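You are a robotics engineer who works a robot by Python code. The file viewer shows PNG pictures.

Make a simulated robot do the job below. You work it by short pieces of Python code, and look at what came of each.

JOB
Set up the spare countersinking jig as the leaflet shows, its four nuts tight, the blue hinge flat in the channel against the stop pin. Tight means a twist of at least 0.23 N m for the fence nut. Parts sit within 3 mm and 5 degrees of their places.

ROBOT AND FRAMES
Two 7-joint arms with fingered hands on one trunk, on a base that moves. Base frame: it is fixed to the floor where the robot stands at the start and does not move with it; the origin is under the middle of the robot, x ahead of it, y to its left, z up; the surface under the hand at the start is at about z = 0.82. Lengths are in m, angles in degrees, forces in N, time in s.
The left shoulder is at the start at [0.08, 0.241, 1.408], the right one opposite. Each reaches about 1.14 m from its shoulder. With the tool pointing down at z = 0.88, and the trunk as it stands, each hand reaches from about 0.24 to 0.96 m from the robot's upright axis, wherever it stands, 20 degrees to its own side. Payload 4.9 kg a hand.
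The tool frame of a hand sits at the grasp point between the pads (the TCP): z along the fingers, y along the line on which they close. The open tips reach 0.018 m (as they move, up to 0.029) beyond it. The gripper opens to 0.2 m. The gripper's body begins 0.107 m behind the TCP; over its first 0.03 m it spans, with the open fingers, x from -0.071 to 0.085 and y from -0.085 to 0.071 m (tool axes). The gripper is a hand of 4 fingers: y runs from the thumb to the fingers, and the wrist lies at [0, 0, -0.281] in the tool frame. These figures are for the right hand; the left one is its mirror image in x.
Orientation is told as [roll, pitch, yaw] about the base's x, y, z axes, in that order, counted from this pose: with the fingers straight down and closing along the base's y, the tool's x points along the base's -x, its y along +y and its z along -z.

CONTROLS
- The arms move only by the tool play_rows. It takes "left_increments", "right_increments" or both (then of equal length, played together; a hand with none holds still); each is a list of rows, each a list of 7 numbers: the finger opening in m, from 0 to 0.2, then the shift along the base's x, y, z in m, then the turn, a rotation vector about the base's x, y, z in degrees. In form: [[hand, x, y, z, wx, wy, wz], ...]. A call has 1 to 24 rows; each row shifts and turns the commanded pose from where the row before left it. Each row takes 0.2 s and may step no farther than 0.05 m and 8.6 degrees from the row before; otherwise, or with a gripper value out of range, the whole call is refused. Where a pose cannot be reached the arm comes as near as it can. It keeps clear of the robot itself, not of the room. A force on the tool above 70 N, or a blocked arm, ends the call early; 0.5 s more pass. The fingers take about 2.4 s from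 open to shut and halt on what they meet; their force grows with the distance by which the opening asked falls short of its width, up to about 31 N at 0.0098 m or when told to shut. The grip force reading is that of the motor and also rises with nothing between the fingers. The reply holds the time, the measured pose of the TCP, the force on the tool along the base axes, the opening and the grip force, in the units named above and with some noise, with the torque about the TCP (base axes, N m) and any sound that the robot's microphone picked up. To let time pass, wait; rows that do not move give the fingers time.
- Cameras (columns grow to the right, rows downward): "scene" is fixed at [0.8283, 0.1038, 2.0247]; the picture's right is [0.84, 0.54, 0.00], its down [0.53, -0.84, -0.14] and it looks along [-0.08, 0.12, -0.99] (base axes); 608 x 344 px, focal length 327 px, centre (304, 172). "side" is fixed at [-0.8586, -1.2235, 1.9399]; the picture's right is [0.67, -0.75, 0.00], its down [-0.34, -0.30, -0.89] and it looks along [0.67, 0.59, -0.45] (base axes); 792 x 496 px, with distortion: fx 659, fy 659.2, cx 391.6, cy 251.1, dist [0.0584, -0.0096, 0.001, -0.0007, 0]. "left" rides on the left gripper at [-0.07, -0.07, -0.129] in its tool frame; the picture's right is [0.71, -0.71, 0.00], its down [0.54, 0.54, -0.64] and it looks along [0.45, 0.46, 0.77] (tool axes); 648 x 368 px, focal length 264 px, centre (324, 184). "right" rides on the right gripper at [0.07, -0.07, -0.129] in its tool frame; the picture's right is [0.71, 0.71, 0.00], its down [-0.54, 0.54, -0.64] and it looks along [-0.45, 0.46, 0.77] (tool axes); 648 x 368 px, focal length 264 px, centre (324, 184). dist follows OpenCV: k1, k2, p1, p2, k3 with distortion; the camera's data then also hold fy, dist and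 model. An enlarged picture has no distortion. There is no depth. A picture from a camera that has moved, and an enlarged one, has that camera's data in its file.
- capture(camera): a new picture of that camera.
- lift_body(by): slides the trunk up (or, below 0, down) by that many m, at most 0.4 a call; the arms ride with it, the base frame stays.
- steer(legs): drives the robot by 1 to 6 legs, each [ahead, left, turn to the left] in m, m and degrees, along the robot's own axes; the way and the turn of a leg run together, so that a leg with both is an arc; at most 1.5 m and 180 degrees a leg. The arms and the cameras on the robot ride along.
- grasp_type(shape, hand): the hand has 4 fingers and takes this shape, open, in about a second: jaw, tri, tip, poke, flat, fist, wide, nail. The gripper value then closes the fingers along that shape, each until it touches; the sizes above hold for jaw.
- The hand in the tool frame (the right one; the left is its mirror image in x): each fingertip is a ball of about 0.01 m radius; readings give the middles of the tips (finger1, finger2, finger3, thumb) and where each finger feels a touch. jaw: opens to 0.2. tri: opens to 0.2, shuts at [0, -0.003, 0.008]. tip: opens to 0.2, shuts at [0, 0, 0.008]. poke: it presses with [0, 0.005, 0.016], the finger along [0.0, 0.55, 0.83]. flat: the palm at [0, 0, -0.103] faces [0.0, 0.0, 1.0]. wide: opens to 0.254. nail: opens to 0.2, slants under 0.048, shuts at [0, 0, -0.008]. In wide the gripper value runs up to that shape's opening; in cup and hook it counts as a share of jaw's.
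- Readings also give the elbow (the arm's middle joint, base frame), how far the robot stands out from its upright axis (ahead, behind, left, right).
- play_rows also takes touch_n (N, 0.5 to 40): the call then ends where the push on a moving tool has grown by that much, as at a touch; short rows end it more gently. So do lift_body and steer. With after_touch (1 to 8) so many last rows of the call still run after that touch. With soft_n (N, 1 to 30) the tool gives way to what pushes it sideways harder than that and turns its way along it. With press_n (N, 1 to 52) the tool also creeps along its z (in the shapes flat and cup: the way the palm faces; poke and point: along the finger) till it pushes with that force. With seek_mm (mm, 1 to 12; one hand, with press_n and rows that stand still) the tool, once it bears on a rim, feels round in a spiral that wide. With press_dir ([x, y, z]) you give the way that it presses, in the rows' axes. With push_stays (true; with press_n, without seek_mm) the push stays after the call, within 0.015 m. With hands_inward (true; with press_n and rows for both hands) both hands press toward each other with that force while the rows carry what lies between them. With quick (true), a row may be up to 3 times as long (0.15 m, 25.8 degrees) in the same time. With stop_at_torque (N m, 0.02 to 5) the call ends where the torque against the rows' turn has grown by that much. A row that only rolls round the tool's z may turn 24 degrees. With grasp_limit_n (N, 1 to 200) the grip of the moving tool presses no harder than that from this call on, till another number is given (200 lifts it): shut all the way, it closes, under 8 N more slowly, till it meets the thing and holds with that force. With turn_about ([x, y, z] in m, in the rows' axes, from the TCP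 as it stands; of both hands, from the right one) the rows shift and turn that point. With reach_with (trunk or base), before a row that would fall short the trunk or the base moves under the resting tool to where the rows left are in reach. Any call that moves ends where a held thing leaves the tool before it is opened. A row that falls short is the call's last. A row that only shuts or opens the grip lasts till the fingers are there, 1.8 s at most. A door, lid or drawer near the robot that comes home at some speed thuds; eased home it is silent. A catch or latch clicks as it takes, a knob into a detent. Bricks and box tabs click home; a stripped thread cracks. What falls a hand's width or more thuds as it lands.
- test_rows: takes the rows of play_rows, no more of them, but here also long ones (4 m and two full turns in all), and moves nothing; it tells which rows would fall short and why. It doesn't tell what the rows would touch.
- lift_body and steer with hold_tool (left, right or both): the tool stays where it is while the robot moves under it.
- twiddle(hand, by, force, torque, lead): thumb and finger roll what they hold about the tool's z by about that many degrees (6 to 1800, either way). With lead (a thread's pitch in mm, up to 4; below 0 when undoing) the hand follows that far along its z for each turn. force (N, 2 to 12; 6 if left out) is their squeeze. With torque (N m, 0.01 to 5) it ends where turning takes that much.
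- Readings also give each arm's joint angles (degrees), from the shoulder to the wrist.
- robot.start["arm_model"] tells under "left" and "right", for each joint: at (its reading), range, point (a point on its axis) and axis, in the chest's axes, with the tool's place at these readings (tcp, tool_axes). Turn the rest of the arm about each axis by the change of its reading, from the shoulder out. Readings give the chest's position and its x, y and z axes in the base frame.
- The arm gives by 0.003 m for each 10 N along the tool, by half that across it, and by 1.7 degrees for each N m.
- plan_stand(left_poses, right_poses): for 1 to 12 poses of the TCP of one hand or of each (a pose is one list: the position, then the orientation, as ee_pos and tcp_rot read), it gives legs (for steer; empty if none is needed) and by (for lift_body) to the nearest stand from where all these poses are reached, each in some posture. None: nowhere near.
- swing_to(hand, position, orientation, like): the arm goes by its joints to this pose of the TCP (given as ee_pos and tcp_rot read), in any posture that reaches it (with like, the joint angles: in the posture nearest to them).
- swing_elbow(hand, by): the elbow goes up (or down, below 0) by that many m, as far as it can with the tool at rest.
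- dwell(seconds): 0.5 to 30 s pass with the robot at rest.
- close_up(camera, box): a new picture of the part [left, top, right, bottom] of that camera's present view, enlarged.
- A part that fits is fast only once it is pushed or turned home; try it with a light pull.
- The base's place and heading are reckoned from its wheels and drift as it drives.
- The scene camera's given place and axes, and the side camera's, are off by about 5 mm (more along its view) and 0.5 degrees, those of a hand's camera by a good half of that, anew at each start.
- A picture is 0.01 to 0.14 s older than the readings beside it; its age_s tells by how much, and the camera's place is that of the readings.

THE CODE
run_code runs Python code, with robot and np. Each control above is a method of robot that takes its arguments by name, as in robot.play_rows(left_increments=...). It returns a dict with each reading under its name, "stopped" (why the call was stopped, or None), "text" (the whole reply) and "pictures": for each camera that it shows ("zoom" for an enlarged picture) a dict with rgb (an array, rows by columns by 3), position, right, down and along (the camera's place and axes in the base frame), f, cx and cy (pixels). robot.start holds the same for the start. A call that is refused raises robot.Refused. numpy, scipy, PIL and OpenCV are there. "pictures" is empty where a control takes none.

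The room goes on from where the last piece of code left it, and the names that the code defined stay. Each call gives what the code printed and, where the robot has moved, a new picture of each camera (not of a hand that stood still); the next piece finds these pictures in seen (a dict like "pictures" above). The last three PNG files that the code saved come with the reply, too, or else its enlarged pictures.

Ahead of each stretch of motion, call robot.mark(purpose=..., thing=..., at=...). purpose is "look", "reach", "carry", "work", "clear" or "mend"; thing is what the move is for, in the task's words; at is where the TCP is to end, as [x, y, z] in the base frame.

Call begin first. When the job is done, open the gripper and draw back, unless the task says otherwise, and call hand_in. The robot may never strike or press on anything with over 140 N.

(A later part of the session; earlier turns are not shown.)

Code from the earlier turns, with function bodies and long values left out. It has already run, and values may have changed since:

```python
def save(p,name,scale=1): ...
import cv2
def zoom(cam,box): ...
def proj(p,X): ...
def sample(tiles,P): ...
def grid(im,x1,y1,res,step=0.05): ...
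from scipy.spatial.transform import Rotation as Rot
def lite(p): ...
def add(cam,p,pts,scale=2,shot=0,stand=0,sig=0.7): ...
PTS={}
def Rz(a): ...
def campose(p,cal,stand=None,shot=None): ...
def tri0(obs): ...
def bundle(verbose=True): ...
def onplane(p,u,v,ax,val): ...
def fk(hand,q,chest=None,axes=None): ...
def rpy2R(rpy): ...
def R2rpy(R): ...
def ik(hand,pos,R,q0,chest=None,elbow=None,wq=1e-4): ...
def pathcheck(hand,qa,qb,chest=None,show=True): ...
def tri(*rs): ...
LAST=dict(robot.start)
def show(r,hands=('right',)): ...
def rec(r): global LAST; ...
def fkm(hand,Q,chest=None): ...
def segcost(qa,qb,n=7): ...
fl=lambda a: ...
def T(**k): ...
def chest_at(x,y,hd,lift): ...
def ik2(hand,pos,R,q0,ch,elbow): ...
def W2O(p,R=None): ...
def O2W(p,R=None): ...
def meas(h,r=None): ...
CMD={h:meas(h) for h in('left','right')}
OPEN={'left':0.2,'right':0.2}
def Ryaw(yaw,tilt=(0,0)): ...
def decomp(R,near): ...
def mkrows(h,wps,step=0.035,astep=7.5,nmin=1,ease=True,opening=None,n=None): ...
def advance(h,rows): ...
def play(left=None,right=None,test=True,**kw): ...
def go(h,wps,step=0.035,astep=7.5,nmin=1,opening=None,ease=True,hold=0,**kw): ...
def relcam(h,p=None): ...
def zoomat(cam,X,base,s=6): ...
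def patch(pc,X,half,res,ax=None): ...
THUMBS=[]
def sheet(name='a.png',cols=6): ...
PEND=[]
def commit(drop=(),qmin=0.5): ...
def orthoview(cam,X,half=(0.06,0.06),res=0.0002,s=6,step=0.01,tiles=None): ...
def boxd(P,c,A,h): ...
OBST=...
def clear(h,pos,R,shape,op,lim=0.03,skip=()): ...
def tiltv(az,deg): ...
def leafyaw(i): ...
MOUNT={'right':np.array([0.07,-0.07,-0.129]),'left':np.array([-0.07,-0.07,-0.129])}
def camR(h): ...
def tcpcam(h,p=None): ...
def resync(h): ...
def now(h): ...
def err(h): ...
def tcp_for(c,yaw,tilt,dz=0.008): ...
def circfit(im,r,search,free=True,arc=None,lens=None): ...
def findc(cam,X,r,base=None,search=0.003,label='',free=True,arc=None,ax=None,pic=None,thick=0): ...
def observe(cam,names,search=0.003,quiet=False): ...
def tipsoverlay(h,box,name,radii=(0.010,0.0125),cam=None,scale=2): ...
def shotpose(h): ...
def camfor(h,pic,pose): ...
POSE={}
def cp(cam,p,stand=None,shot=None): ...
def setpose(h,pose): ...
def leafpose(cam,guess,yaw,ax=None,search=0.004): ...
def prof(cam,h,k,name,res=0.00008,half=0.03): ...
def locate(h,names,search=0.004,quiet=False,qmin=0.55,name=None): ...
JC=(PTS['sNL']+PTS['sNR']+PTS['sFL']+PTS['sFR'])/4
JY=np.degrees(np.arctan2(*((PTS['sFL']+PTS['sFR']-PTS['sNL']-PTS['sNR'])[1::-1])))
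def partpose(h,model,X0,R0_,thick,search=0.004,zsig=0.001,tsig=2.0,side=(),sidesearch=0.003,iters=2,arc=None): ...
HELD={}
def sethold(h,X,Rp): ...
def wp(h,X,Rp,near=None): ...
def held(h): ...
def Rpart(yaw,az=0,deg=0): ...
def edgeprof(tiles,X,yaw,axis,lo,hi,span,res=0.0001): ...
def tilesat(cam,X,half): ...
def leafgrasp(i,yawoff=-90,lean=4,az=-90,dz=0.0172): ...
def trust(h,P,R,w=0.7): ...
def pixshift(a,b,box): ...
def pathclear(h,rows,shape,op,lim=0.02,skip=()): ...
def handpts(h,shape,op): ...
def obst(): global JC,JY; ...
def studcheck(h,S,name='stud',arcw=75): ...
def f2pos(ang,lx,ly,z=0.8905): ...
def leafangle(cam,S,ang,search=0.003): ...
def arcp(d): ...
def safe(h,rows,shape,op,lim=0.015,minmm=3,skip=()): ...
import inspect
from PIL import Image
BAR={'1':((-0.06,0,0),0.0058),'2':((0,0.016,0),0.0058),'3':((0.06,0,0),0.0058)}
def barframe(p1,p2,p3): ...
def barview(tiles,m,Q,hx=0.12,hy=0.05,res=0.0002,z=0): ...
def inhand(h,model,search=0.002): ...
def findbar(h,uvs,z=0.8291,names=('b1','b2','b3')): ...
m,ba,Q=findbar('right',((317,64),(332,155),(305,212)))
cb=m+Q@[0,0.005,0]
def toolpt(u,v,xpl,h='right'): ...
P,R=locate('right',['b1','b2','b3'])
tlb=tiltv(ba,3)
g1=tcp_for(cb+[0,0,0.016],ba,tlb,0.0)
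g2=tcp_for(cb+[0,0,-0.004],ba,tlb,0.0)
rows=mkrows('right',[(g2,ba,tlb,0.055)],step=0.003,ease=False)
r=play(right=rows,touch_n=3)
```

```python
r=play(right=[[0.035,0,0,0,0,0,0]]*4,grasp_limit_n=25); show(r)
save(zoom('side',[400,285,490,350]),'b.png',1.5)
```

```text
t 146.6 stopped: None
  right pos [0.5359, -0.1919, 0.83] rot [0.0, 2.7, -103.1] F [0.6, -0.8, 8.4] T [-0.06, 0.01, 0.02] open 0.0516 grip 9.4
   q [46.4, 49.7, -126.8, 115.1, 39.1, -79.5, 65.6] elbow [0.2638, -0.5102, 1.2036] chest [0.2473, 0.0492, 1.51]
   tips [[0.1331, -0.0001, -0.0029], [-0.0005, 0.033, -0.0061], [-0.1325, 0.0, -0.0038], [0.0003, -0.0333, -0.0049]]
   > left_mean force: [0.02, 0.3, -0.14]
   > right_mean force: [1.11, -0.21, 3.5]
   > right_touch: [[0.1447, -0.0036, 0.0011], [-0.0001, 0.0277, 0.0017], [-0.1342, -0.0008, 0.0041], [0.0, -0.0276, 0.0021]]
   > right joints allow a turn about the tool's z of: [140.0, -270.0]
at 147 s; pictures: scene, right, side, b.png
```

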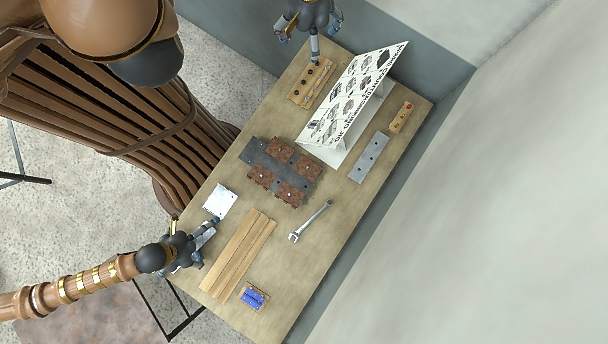

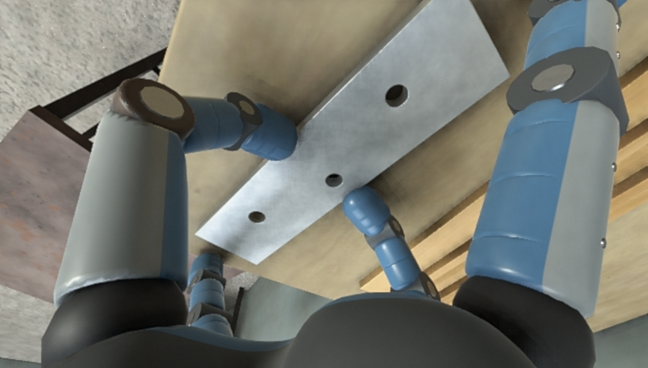

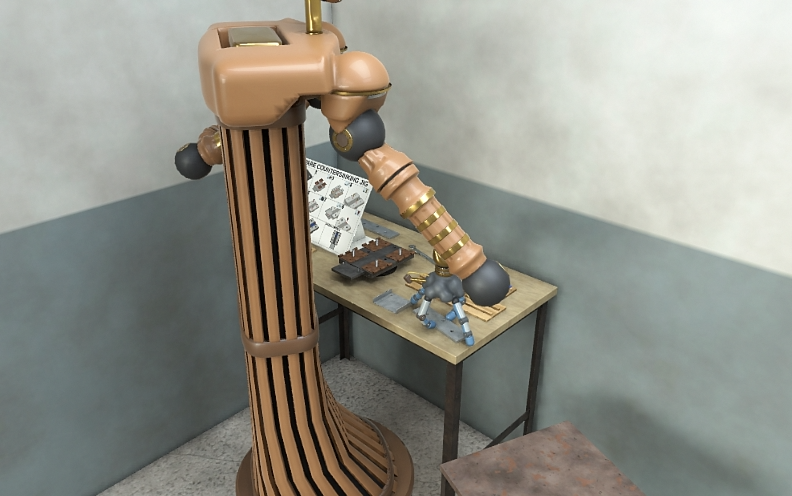

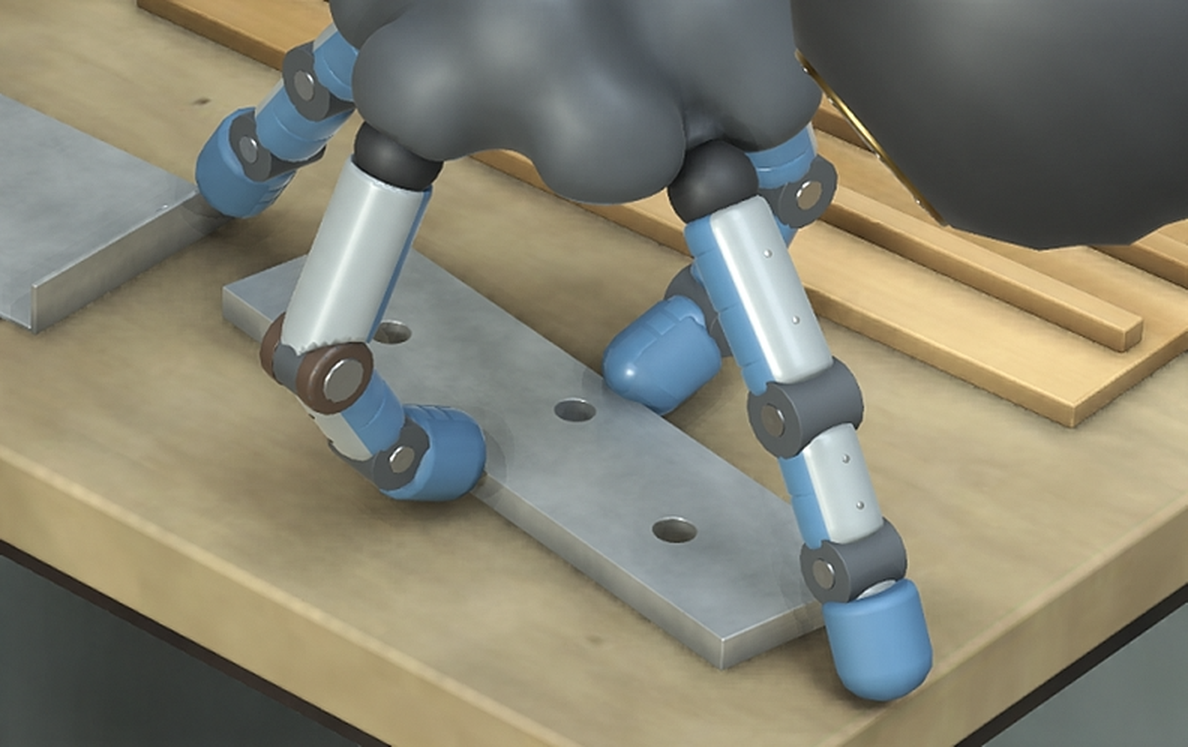

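```python
robot.mark(purpose='carry',thing='fence bar',at=fl(W2O((PTS['sNR']+PTS['sFR'])/2)))
r=play(right=[[0.035,0,0,dz,0,0,0] for dz in(0.002,0.003,0.003,0.003,0.002,0,0)]); show(r)
save(zoom('side',[400,285,490,350]),'b.png',1.5)
```

```text
t 148.1 stopped: stopped in row 5 (right hand): the held thing left the tool; the commanded pose is now the measured one
  right pos [0.5352, -0.1928, 0.8371] rot [0.0, 2.8, -103.0] F [0.2, 0.4, -0.8] T [0.0, 0.0, 0.0] open 0.0381 grip 25.4
   q [46.5, 50.0, -126.3, 116.0, 39.6, -80.2, 65.6] elbow [0.2651, -0.511, 1.202] chest [0.2474, 0.0487, 1.5099]
   tips [[0.145, -0.0006, -0.0119], [0.0001, 0.027, -0.0086], [-0.1447, 0.0001, -0.0129], [-0.0002, -0.0277, -0.0095]]
   > right joints allow a turn about the tool's z of: [140.0, -280.0]
   > stopped in row 5 (right hand): the held thing left the tool; the commanded pose is now the measured one
at 148 s; pictures: scene, right, side, b.png
```

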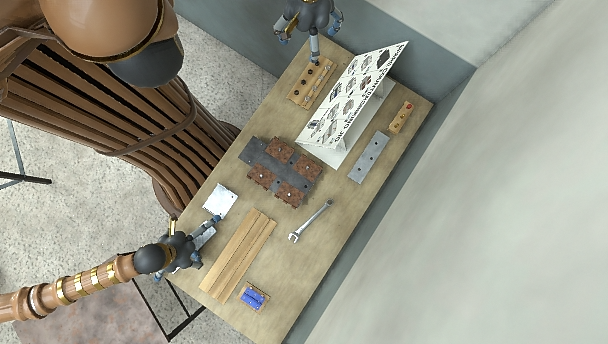

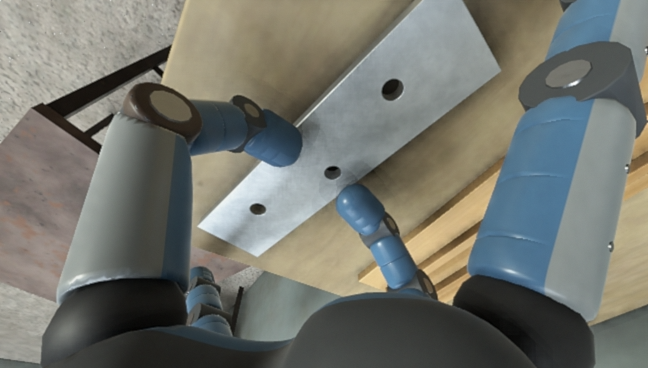

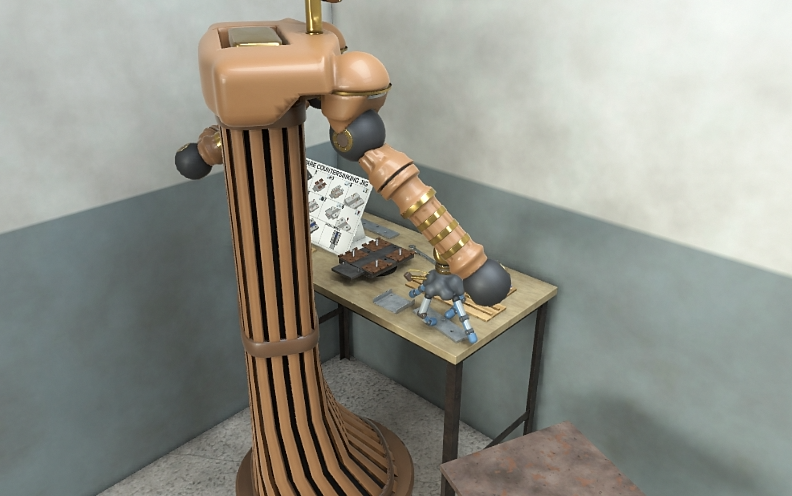

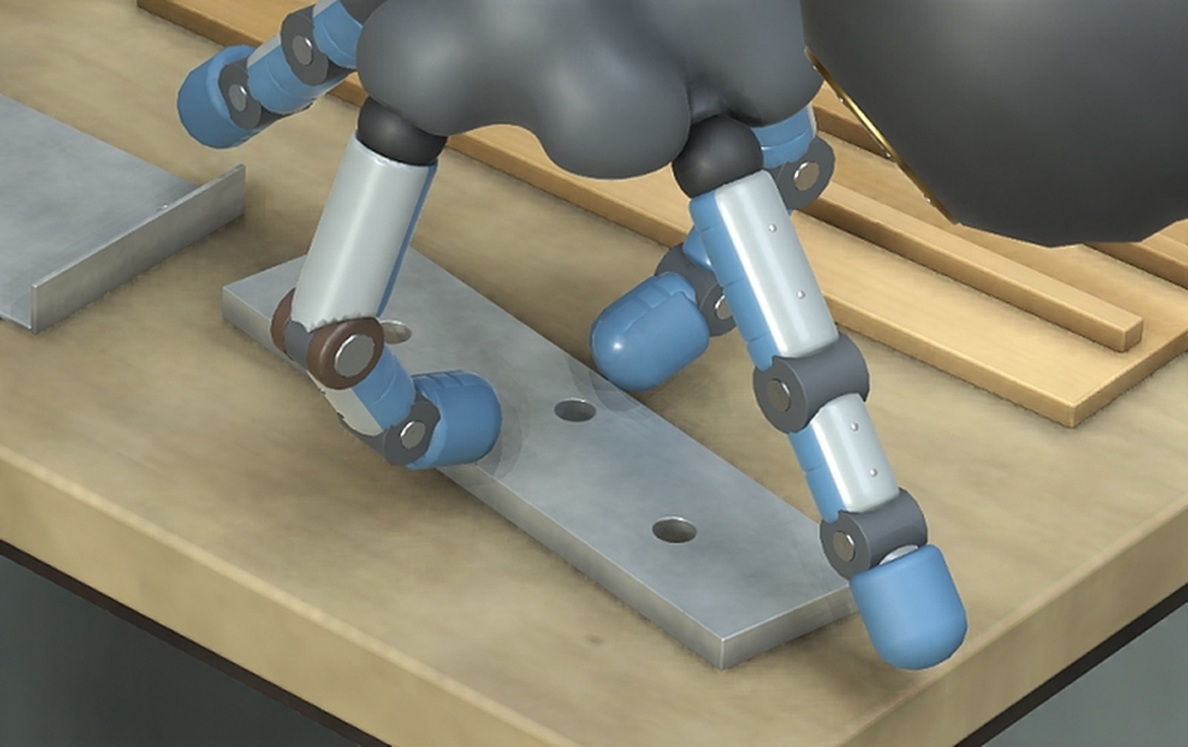

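```python
robot.mark(purpose='mend',thing='fence bar (pinch it as the leaves were pinched)',at=fl(W2O(cb+[0,0,0.016])))
OPEN['right']=0.035
r=go('right',[(cb+[0,0,0.034],ba,(0,0),0.04)],step=0.014,astep=3)
r=rec(robot.grasp_type(shape='tip',hand='right')); OPEN['right']=r['right_opening']
r=go('right',[(cb+[0,0,0.026],ba,(0,0),0.046)],nmin=9,ease=False,opening=0.046,hold=1); show(r)
THUMBS.clear(); P,R=locate('right',['b1','b2','b3']); PEND.clear(); sheet()
```

```text
t 156.8 stopped: None
  right pos [0.5319, -0.1917, 0.8555] rot [0.0, -0.2, -103.0] F [-0.6, 0.6, -0.3] T [-0.01, 0.01, -0.03] open 0.045 grip 0.1
   q [44.6, 50.1, -125.0, 118.2, 38.9, -85.3, 68.2] elbow [0.2766, -0.5106, 1.2022] chest [0.2475, 0.0488, 1.5099]
   tips [[0.1457, -0.0003, -0.0127], [0.0009, 0.0322, 0.0082], [-0.1434, -0.0004, -0.0103], [-0.0001, -0.0332, 0.0098]]
   > right joints allow a turn about the tool's z of: [140.0, -280.0]
locate [('b1', 0.78), ('b2', 0.74)] P [ 0.5318 -0.1922  0.8551] -cmd [-2.03  0.55  0.01] shot [-0.53 -0.44 -0.49] sd [0.27 0.24 0.47] res [ 0.3  0.5 -0.5 -0.6]
at 157 s; pictures: scene, right, side, a.png
```

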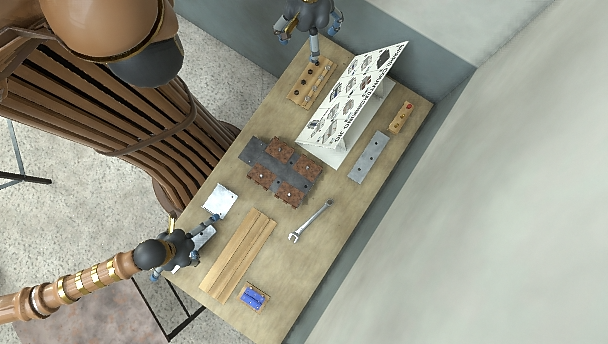

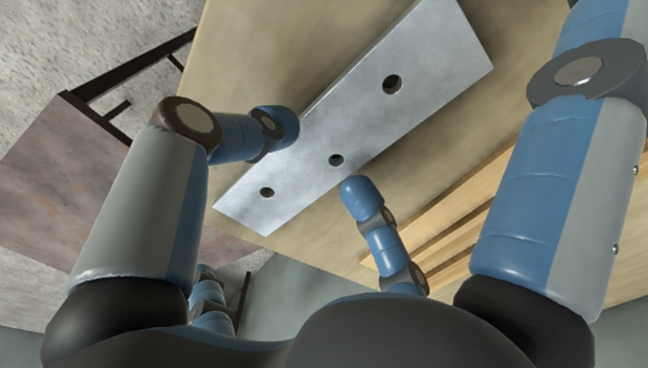

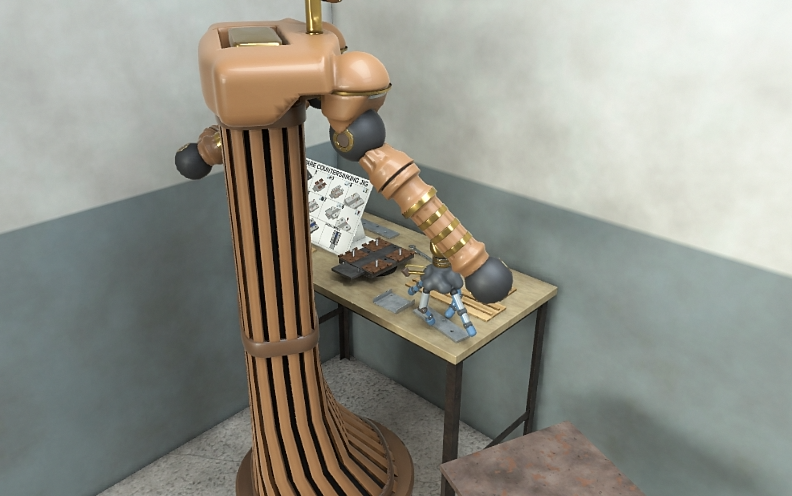

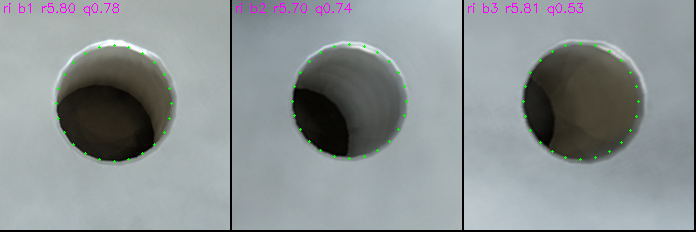

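```python
print(toolpt(265,121,0.010))
trust('right',P,R,0.8)
rows=mkrows('right',[(cb+[0,0,0.0215],ba,(0,0),0.046),(cb+[0,0,0.012],ba,(0,0),0.046)],step=0.002,ease=False)
r=play(right=rows,touch_n=3); show(r)
r=play(right=[[0.025,0,0,0,0,0,0]]*2,grasp_limit_n=8); show(r)
```

```text
[ 0.01   -0.0491 -0.015 ]
t 158.8 stopped: stopped in row 8 (right hand): the force on the tool changed by as much as was asked; the commanded pose now lies on the row's line, as far along as the tool got
  right pos [0.5347, -0.1916, 0.8466] rot [0.5, 0.0, -103.0] F [-0.2, 0.3, 0.7] T [0.01, -0.03, -0.02] open 0.0477 grip 0.0
   q [44.9, 49.7, -125.6, 117.0, 38.2, -84.0, 67.6] elbow [0.2703, -0.508, 1.2013] chest [0.2475, 0.0488, 1.5098]
   tips [[0.1457, -0.0003, -0.0127], [0.0004, 0.0338, 0.0073], [-0.1434, -0.0004, -0.0103], [-0.0002, -0.0332, 0.0083]]
   > right_touch: [-, [-0.0006, 0.0279, 0.0154], -, -]
   > right joints allow a turn about the tool's z of: [140.0, -280.0]
   > stopped in row 8 (right hand): the force on the tool changed by as much as was asked; the commanded pose now lies on the row's line, as far along as the tool got
t 159.8 stopped: None
  right pos [0.535, -0.1919, 0.8462] rot [0.5, 0.0, -103.0] F [3.0, -0.3, 2.8] T [-0.04, -0.08, -0.01] open 0.0433 grip 8.1
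   q [44.8, 49.7, -125.5, 117.0, 38.2, -84.0, 67.6] elbow [0.2703, -0.508, 1.2013] chest [0.2479, 0.0488, 1.5099]
   tips [[0.1379, -0.0011, -0.0066], [0.0002, 0.0291, 0.0074], [-0.1372, -0.0001, -0.005], [0.0001, -0.0284, 0.006]]
   > left_mean force: [0.21, -0.16, 0.05]
   > right_mean force: [0.5, -0.37, 2.06]
   > right_touch: [-, [-0.0008, 0.0275, 0.0181], -, [-0.0002, -0.0293, 0.017]]
   > right joints allow a turn about the tool's z of: [140.0, -280.0]
at 160 s; pictures: scene, right, side
```

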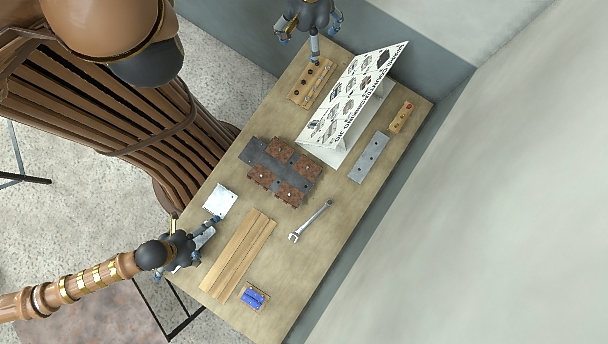

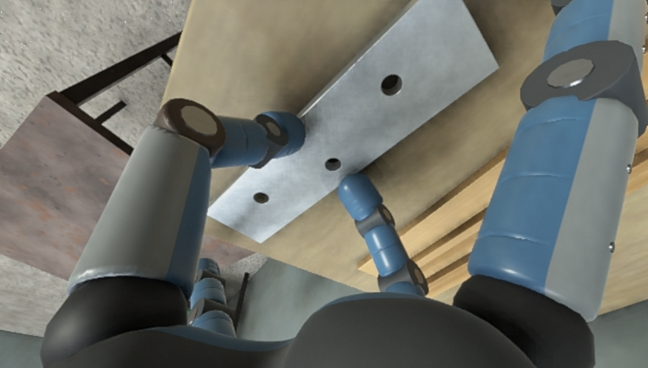

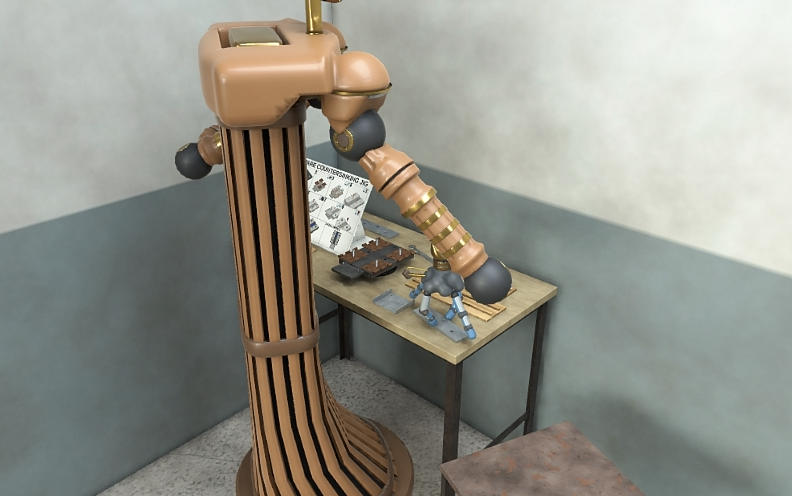

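```python
r=play(right=[[0.025,0,0,-0.001,0,0,0],[0.025,0,0,0,0,0,0]]); show(r)
r=play(right=[[0.025,0,0,0,0,0,0]]*3,grasp_limit_n=24); show(r)
save(zoom('side',[405,290,475,340]),'b.png',1.5)
```

```text
t 160.7 stopped: None
  right pos [0.5348, -0.1919, 0.8462] rot [0.6, 0.0, -103.1] F [3.4, -0.4, 3.9] T [-0.02, -0.08, 0.01] open 0.0433 grip 8.1
   q [44.9, 49.7, -125.6, 117.1, 38.1, -83.9, 67.6] elbow [0.2728, -0.5118, 1.2013] chest [0.2477, 0.0489, 1.5099]
   tips [[0.1196, 0.001, 0.0049], [0.0002, 0.0291, 0.0074], [-0.1233, 0.0004, 0.0037], [0.0001, -0.0284, 0.006]]
   > right_touch: [-, [0.0001, 0.0269, 0.0172], -, [-0.0001, -0.029, 0.0172]]
   > right joints allow a turn about the tool's z of: [140.0, -280.0]
t 161.8 stopped: None
  right pos [0.5346, -0.1919, 0.8463] rot [0.6, 0.0, -103.1] F [3.3, 0.1, 4.7] T [0.0, -0.07, -0.03] open 0.0426 grip 24.0
   q [44.9, 49.7, -125.6, 117.1, 38.1, -83.9, 67.6] elbow [0.2728, -0.5118, 1.2013] chest [0.2476, 0.0489, 1.5099]
   tips [[0.1182, 0.0, 0.0056], [0.0002, 0.0291, 0.0074], [-0.1184, 0.0, 0.005], [0.0001, -0.0284, 0.006]]
   > left_mean force: [0.14, 0.11, 0.21]
   > right_mean force: [3.19, -0.18, 3.78]
   > right_touch: [-, [0.0, 0.0277, 0.0181], -, [0.0003, -0.0296, 0.0167]]
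   > right joints allow a turn about the tool's z of: [140.0, -280.0]
at 162 s; pictures: scene, side, b.png
```

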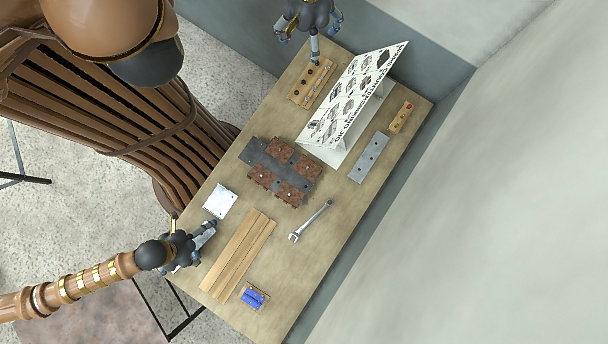

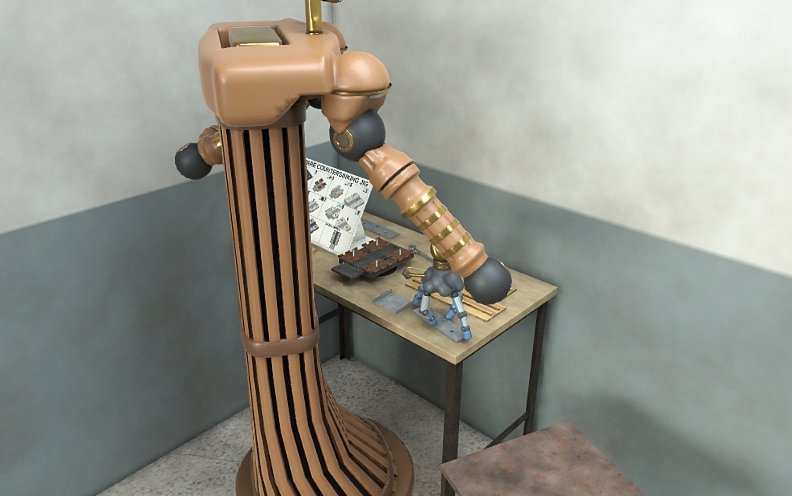

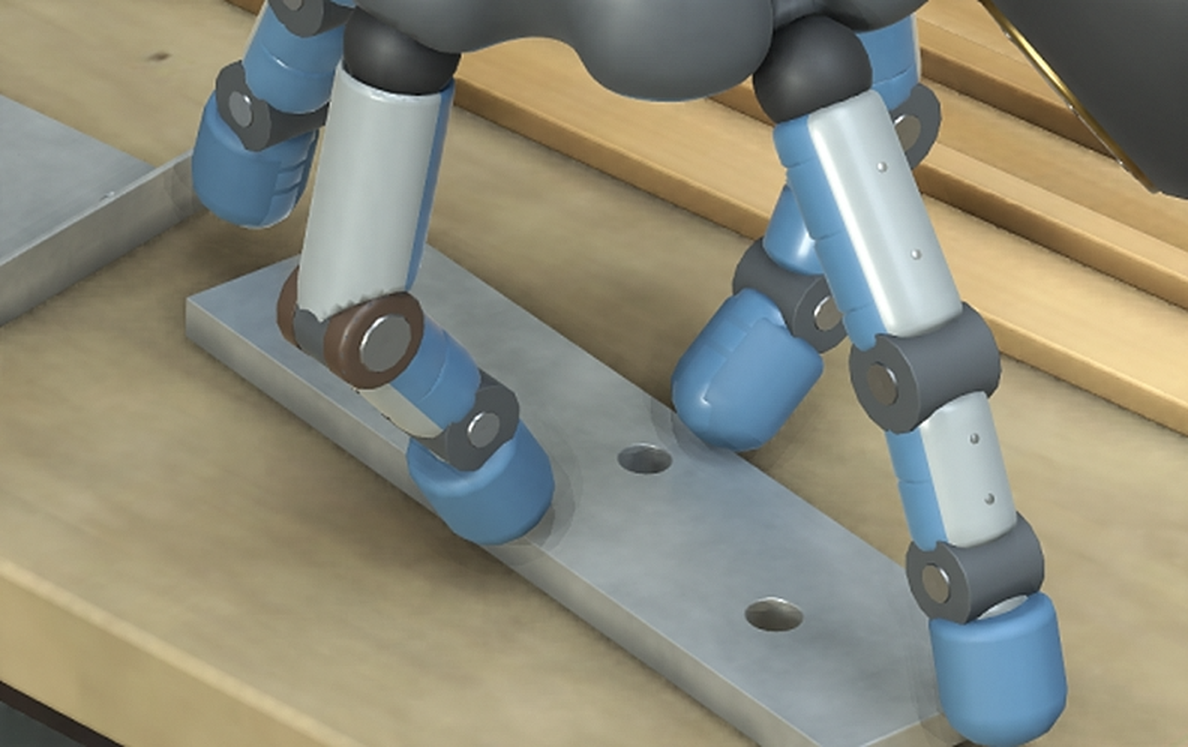

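```python
robot.mark(purpose='carry',thing='fence bar',at=fl(W2O((PTS['sNR']+PTS['sFR'])/2)))
r=play(right=[[0.025,0,0,dz,0,0,0] for dz in(0.002,0.003,0.003,0.002,0)]); show(r)
THUMBS.clear()
if r['stopped'] is None:
    POSE.pop('right',None); P,R=now('right'); POSE['right']=(LAST['t'],(P,R))
    RBT=Ryaw(0).T
    X,RB=partpose('right',BAR,P+R@(RBT@[0,-0.005,0]+[0,0,0.0175]),R@RBT,0.0,search=0.003,zsig=0.001,tsig=3); print('in tool',RBT.T@R.T@(X-P),Rot.from_matrix(RBT.T@R.T@RB).as_rotvec(degrees=True))
    sethold('right',X,RB); i0=inhand('right',BAR); print(i0)
    save(zoom('side',[405,290,475,340]),'b.png',1.5)
    r=rec(robot.dwell(seconds=1.5)); show(r); i1=inhand('right',BAR); print(i1-i0)
    save(zoom('side',[405,290,475,340]),'c.png',1.5)
sheet()
```

```text
t 163.9 stopped: None
  right pos [0.5339, -0.1915, 0.8553] rot [0.2, 0.0, -103.0] F [0.1, 0.0, -9.5] T [-0.01, -0.01, 0.0] open 0.0401 grip 24.7
   q [44.9, 50.0, -125.0, 118.1, 38.7, -85.1, 67.8] elbow [0.2733, -0.5119, 1.2036] chest [0.248, 0.0485, 1.5098]
   tips [[0.1163, -0.0003, 0.0063], [0.0, 0.0272, 0.0077], [-0.1164, 0.0, 0.0055], [0.0, -0.0273, 0.0075]]
   > right_touch: [-, [0.0001, 0.0254, 0.0197], -, [-0.0001, -0.0301, 0.0175]]
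   > right joints allow a turn about the tool's z of: [140.0, -280.0]
part [ 0.5285 -0.1907  0.8381] rpy [  -0.01   -0.01 -102.36] sd [0.28 0.2  0.74] [0.79 1.06 0.27] res [ 0. -0. -0.  0. -0. -0.]
in tool [-0.0003 -0.0072 -0.0175] [-0.2182 -0.062   0.0735]
[[-60.002   -0.0026]
 [ -0.0051  16.0042]
 [ 59.9928  -0.0084]]
t 165.4 stopped: None
  right pos [0.5336, -0.1912, 0.8552] rot [0.2, 0.0, -103.0] F [-0.5, 0.4, -9.3] T [0.01, -0.02, -0.01] open 0.0401 grip 24.0
   q [44.9, 49.9, -125.0, 118.2, 38.6, -85.1, 67.9] elbow [0.2733, -0.5119, 1.2036] chest [0.2479, 0.0484, 1.5098]
   tips [[0.1163, -0.0003, 0.0063], [0.0, 0.0272, 0.0077], [-0.1164, 0.0, 0.0055], [0.0, -0.0273, 0.0075]]
   > left_mean force: [-0.04, -0.02, 0.15]
   > right_mean force: [0.08, -0.07, -8.78]
   > right_touch: [-, [-0.0005, 0.0259, 0.0189], -, [0.0, -0.0299, 0.0178]]
[[-0.0051  0.0036]
 [-0.0043 -0.0169]
 [-0.0202 -0.0455]]
at 165 s; pictures: scene, right, side, b.png, c.png, a.png
```

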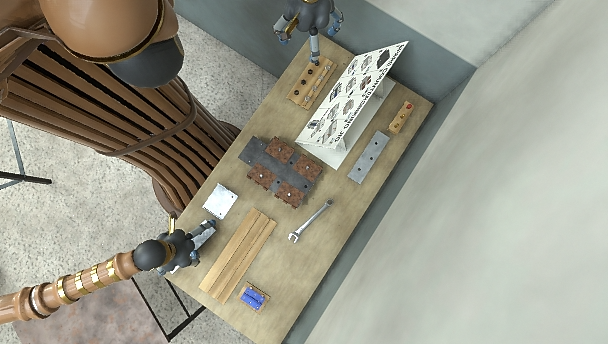

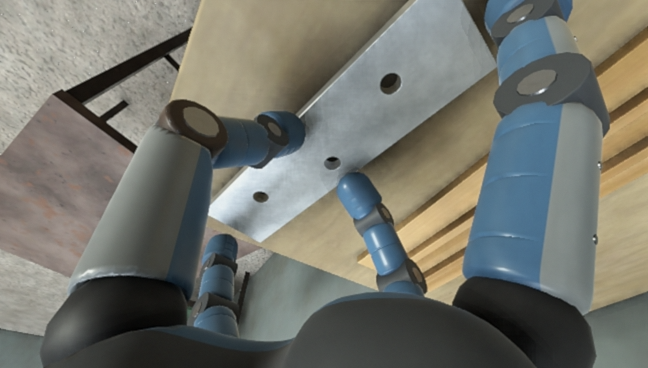

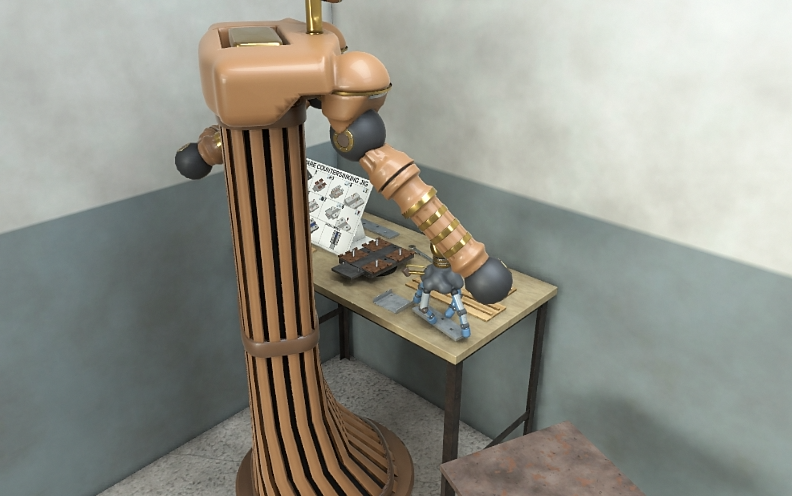

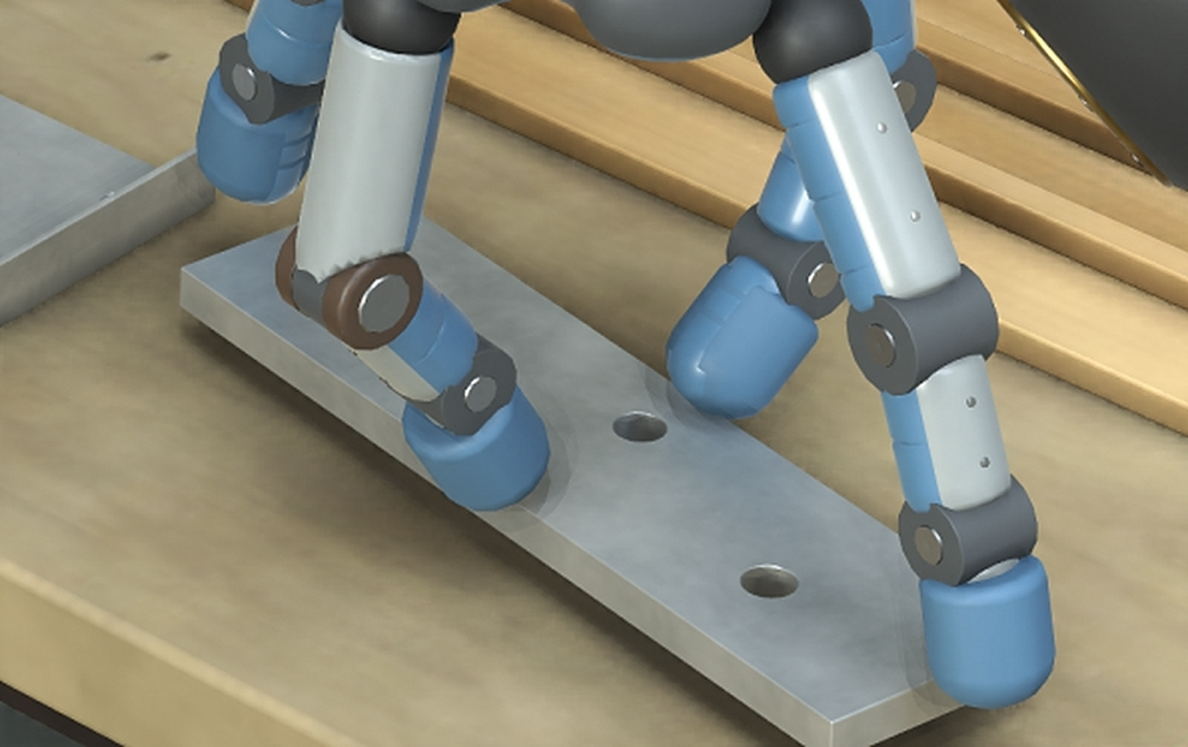

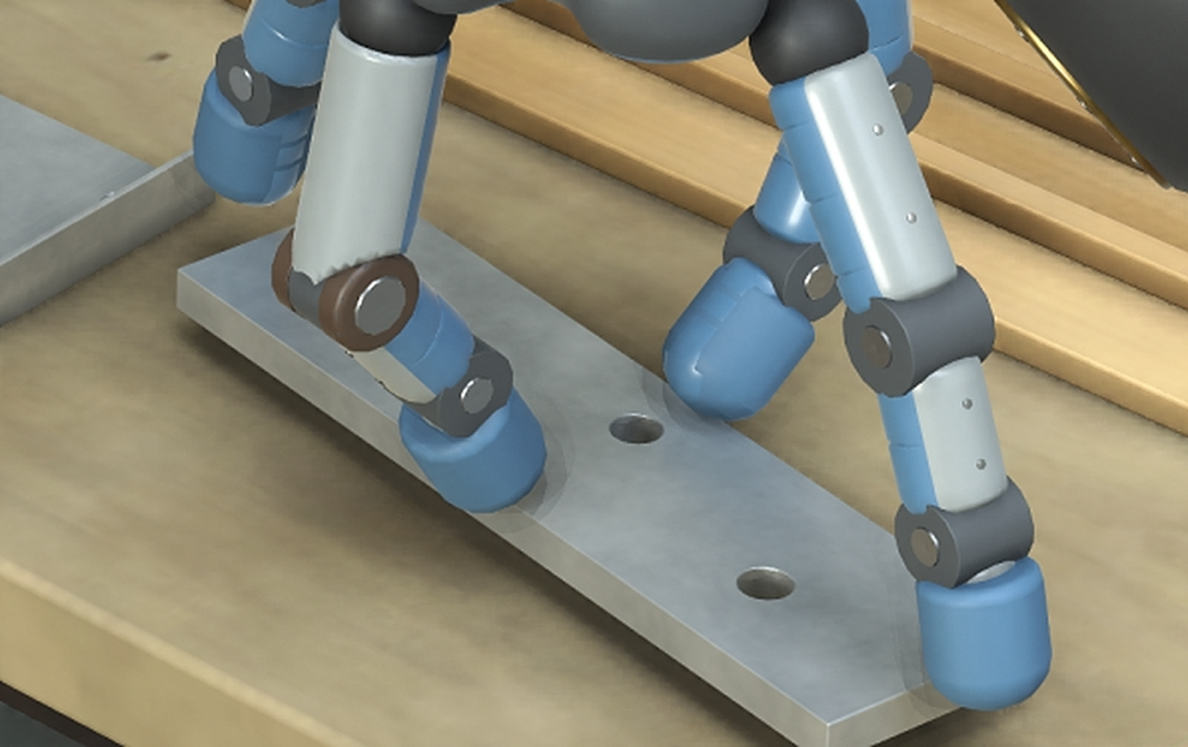

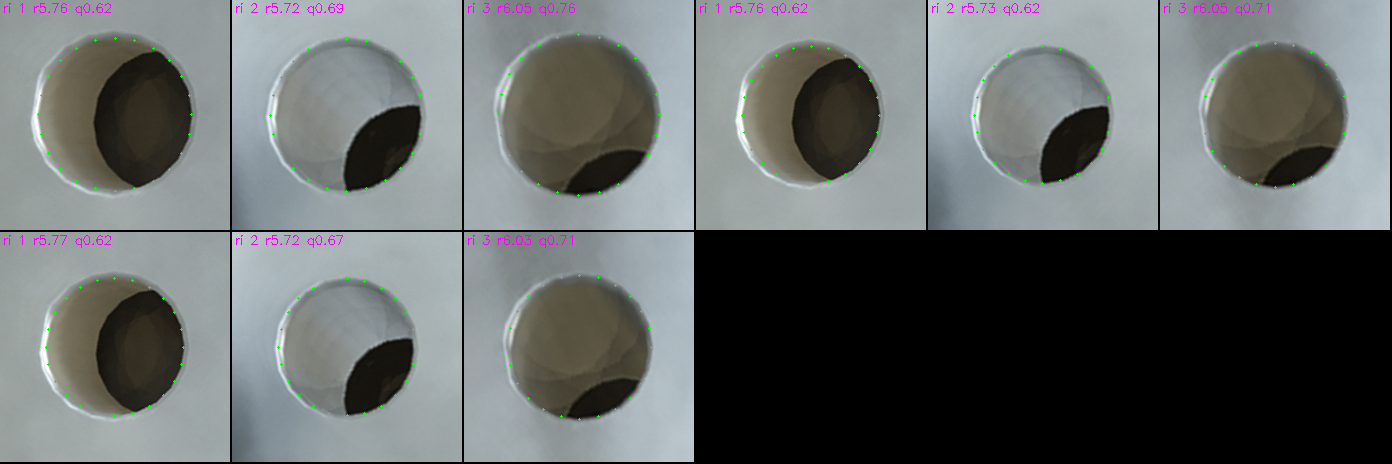

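```python
src=inspect.getsource(mkrows)
src=src.replace("if ease and N>=3: w[0]=w[-1]=0.5","if ease=='soft' and N>=5: w=np.minimum(1,np.minimum(np.arange(N)+0.7,N-np.arange(N)-0.3)/min(4,N/2.5))\n        elif ease and N>=3: w[0]=w[-1]=0.5")
exec(compile(src,'mk2','exec'))
def partclear(h,rows,pts,lim=0.02,skip=()):
    p,R=CMD[h]; d,Qh=HELD[h]; worst={}
    for i,w in enumerate(rows):
        p=p+np.array(w[1:4]); R=Rot.from_rotvec(np.radians(w[4:7])).as_matrix()@R; pw,Rw=O2W(p,R)
        Pp=pw+(d+pts@Qh.T)@Rw.T
        for n,(c,A,hh) in OBST.items():
            if n in skip: continue
            dd=boxd(Pp,c,A,hh).min()
            if dd<lim and dd*1000<worst.get(n,(99,))[0]: worst[n]=(round(dd*1000,1),i)
    return worst
BARPTS=np.array([[x,y,z] for x in np.linspace(-0.1056,0.1056,43) for y in np.linspace(-0.0228,0.0329,9) for z in(0,-0.0097)])
OBST['rack']=(np.array([0.696,-0.123,0.8274]),Rz(np.radians(-0.75)),np.array([0.054,0.171,0.008]))
OBST['leaves']=(np.r_[JC[:2],0.8695],Rz(np.radians(JY)),np.array([0.105,0.094,0.0045]))
MR=(PTS['sNR']+PTS['sFR'])/2; d=PTS['sFR']-PTS['sNR']; aR=np.degrees(np.arctan2(d[1],d[0])); print(MR,aR)
p1,y1,t1=wp('right',MR+[0,0,0.0097+0.0045],Rpart(aR),near=0)
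rows=mkrows('right',[((0.548,-0.175,0.885),-92,(0,0)),((0.63,-0.03,0.926),-45,(0,0)),(p1+[-0.006,-0.035,0.009],y1-6,t1),(p1,y1,t1)],step=0.028,astep=6,ease='soft',n=24,opening=0.025)
print(len(rows),np.round(np.array(rows)[:,1:]*[1000,1000,1000,1,1,1],1)); print(partclear('right',rows,BARPTS))
print(pathclear('right',rows,'held',0.036)); print(robot.test_rows(right_increments=rows[:24])['text'])
```

```text
[0.6801 0.1565 0.8903] -1.7225932899103933
24 [[ 1.   1.4  2.8 -0.   0.   0.9]
 [ 2.5  3.4  7.   0.   0.1  2.1]
 [ 4.1  5.8 10.5  0.   0.1  3.4]
 [ 6.2  9.2 10.   0.   0.1  4.6]
 [ 7.7 11.5  7.1  0.   0.   5. ]
 [ 8.6 12.8  6.5  0.   0.   5. ]
 [ 9.2 14.   5.8  0.   0.   5. ]
 [ 9.6 15.   5.1  0.   0.   5. ]
 [ 9.8 15.9  4.5  0.   0.   5. ]
 [ 9.7 16.6  3.8  0.   0.   5. ]
 [ 9.4 17.2  3.1  0.   0.   5. ]
 [ 8.8 17.6  2.4  0.   0.   5. ]
 [ 8.  17.9  1.7  0.   0.   5. ]
 [ 7.3 18.5  1.1  0.   0.   5.1]
 [ 7.1 19.9  1.   0.   0.   5.2]
 [ 6.8 21.   0.9  0.   0.   5.3]
 [ 6.5 21.8  0.8  0.   0.   5.3]
 [ 6.2 22.3  0.6  0.  -0.   5.1]
 [ 5.8 22.5  0.5  0.  -0.   5. ]
 [ 5.3 22.4  0.3  0.  -0.   4.7]
 [ 4.4 20.5 -0.5  0.  -0.   4. ]
 [ 2.8 15.1 -4.   0.  -0.   2.6]
 [ 1.6  9.6 -3.3  0.  -0.   1.6]
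 [ 0.6  3.9 -1.3  0.  -0.   0.6]]
{'table': (np.float64(11.6), 0), 'sNR': (np.float64(4.5), 23), 'sFR': (np.float64(4.5), 23)}
{('tray', 'idle'): (16.6, 0), ('table', 'tip'): (18.3, 0)}
every row is in reach
right fingertips at the last pose, as now bent (base frame): [[0.567, 0.169, 0.916], [0.684, 0.192, 0.913], [0.799, 0.159, 0.915], [0.682, 0.136, 0.914]]
at 165 s; pictures: scene, side
```

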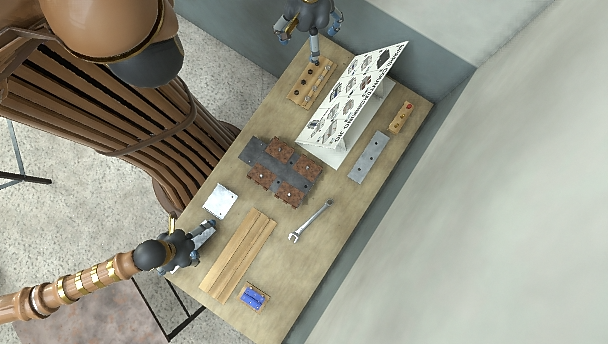

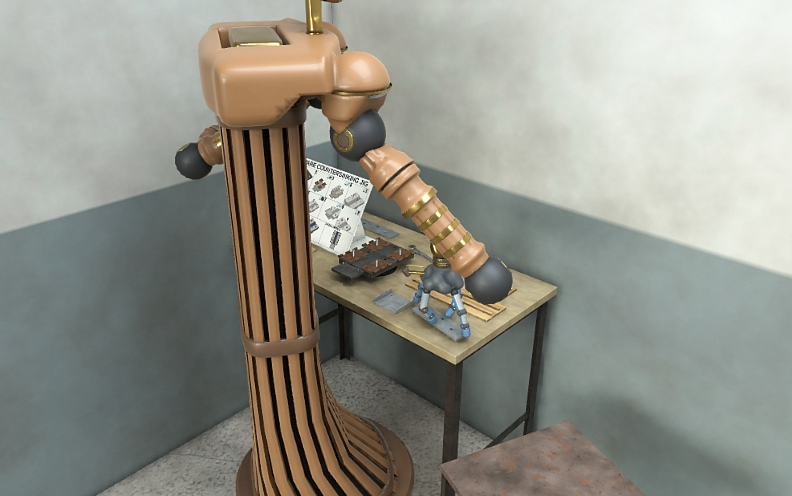

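```python
p1,y1,t1=wp('right',MR+[0,0,0.0097+0.006],Rpart(aR),near=0)
rows=mkrows('right',[((0.548,-0.175,0.885),-92,(0,0)),((0.63,-0.03,0.926),-45,(0,0)),(p1+[-0.006,-0.035,0.008],y1-6,t1),(p1,y1,t1)],step=0.028,astep=6,ease='soft',n=24,opening=0.025)
r=play(right=rows); show(r)
i2=inhand('right',BAR); print(i2-i0); THUMBS.clear()
P,R=locate('right',['sNL','sFL','hL','hS'],search=0.003); PEND.clear()
X,RB=partpose('right',BAR,*held('right'),0.0,side=('1','3'),search=0.002,zsig=0.001,tsig=1); print((X-MR)*1000); sheet()
```

```text
t 171.4 stopped: None
  right pos [0.6831, 0.1632, 0.922] rot [0.2, 0.4, -2.6] F [0.3, 0.0, -8.8] T [-0.02, -0.04, 0.0] open 0.0405 grip 24.1
   q [-23.3, 62.7, -99.5, 85.2, 63.4, -79.1, -8.1] elbow [0.5712, -0.2304, 1.3005] chest [0.2489, 0.0513, 1.51]
   tips [[0.1163, -0.0003, 0.0063], [0.0, 0.0272, 0.0077], [-0.1164, 0.0, 0.0055], [0.0, -0.0273, 0.0075]]
   > right_touch: [-, [-0.0003, 0.0267, 0.0186], -, [-0.0016, -0.03, 0.018]]
   > right joints allow a turn about the tool's z of: [210.0, -170.0]
[[ 0.0789 -0.402 ]
 [-0.3174 -0.2443]
 [-0.5488 -0.1599]]
locate [('sNL', 0.86), ('sFL', 0.85)] P [0.68   0.1656 0.922 ] -cmd [-0.64  2.01 -1.57] shot [-0.13  0.23  0.2 ] sd [0.27 0.36 0.34] res [ 0.1  0.2 -0.1 -0.2]
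part [0.6795 0.1587 0.9033] rpy [ 0.42  0.09 -1.86] sd [0.11 0.14 0.28] [0.69 0.23 0.12] res [ 0.3  0.  -0.4 -0.3  0.1  0.3  0.2 -0.4 -0.   0.2]
[-0.6205  2.2191 13.018 ]
at 171 s; pictures: scene, right, side, a.png
```

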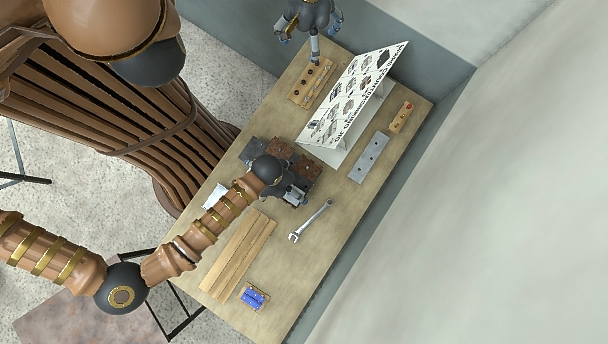

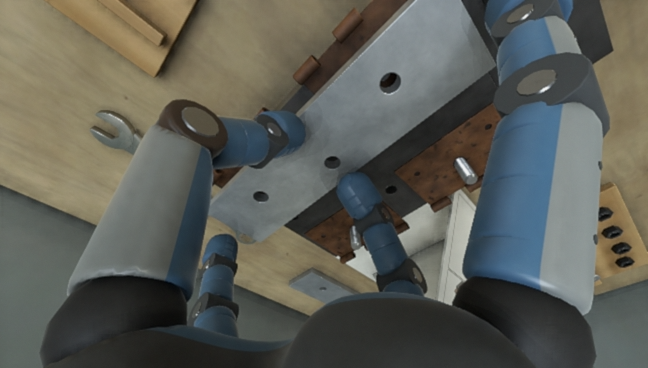

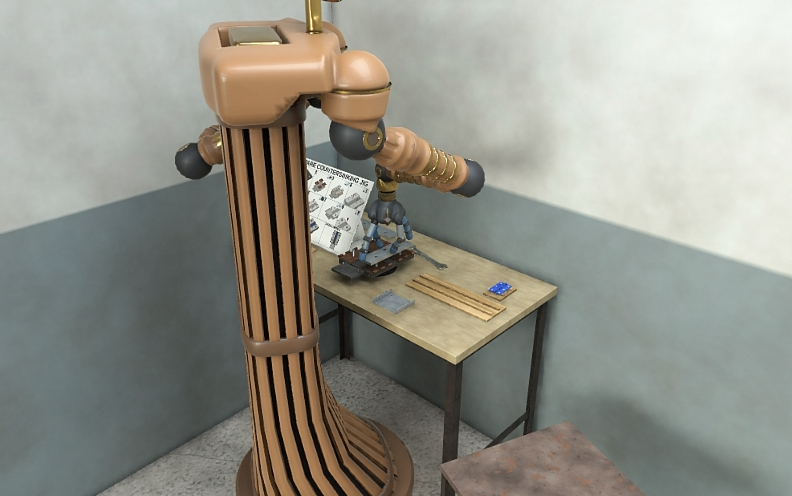

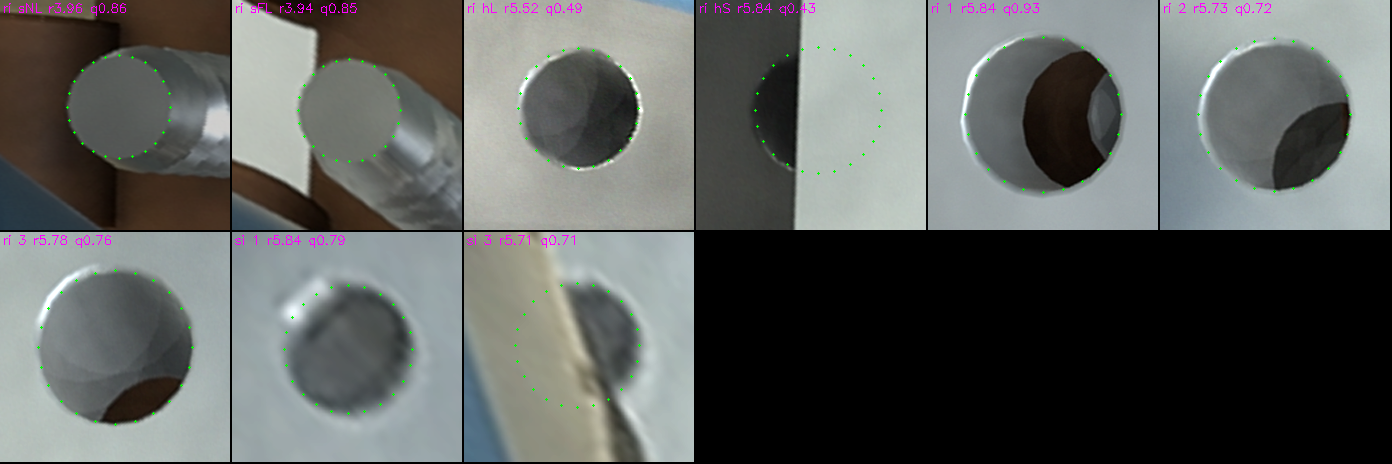

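```python
THUMBS.clear()
Sx,ql=studcheck('right',PTS['sNR'],arcw=50); print((Sx-PTS['sNR'])*1000,ql)
base=robot.capture(camera='right')['pictures']['right']
z=zoomat('right',PTS['sNR'],base); pc=cp('right',z); im=np.clip(cv2.resize(z['rgb'].astype(np.uint8),None,fx=2,fy=2,interpolation=cv2.INTER_CUBIC)*1.8,0,255).astype(np.uint8)
for th in np.linspace(0,6.28,50):
    for C,rr,col in((PTS['sNR'],0.004,(0,255,0)),(X+RB@[-0.06,0,0],0.0058,(255,0,0)),(X+RB@[-0.06,0,-0.0097],0.0058,(255,255,0))):
        u,v=proj(pc,C+rr*np.array([np.cos(th),np.sin(th),0]))*2; cv2.circle(im,(int(u),int(v)),1,col,-1)
Image.fromarray(im).save('b.png'); sheet()
```

```text
[0.2179 0.2397 0.    ] 0.6
at 171 s; pictures: b.png, a.png
```

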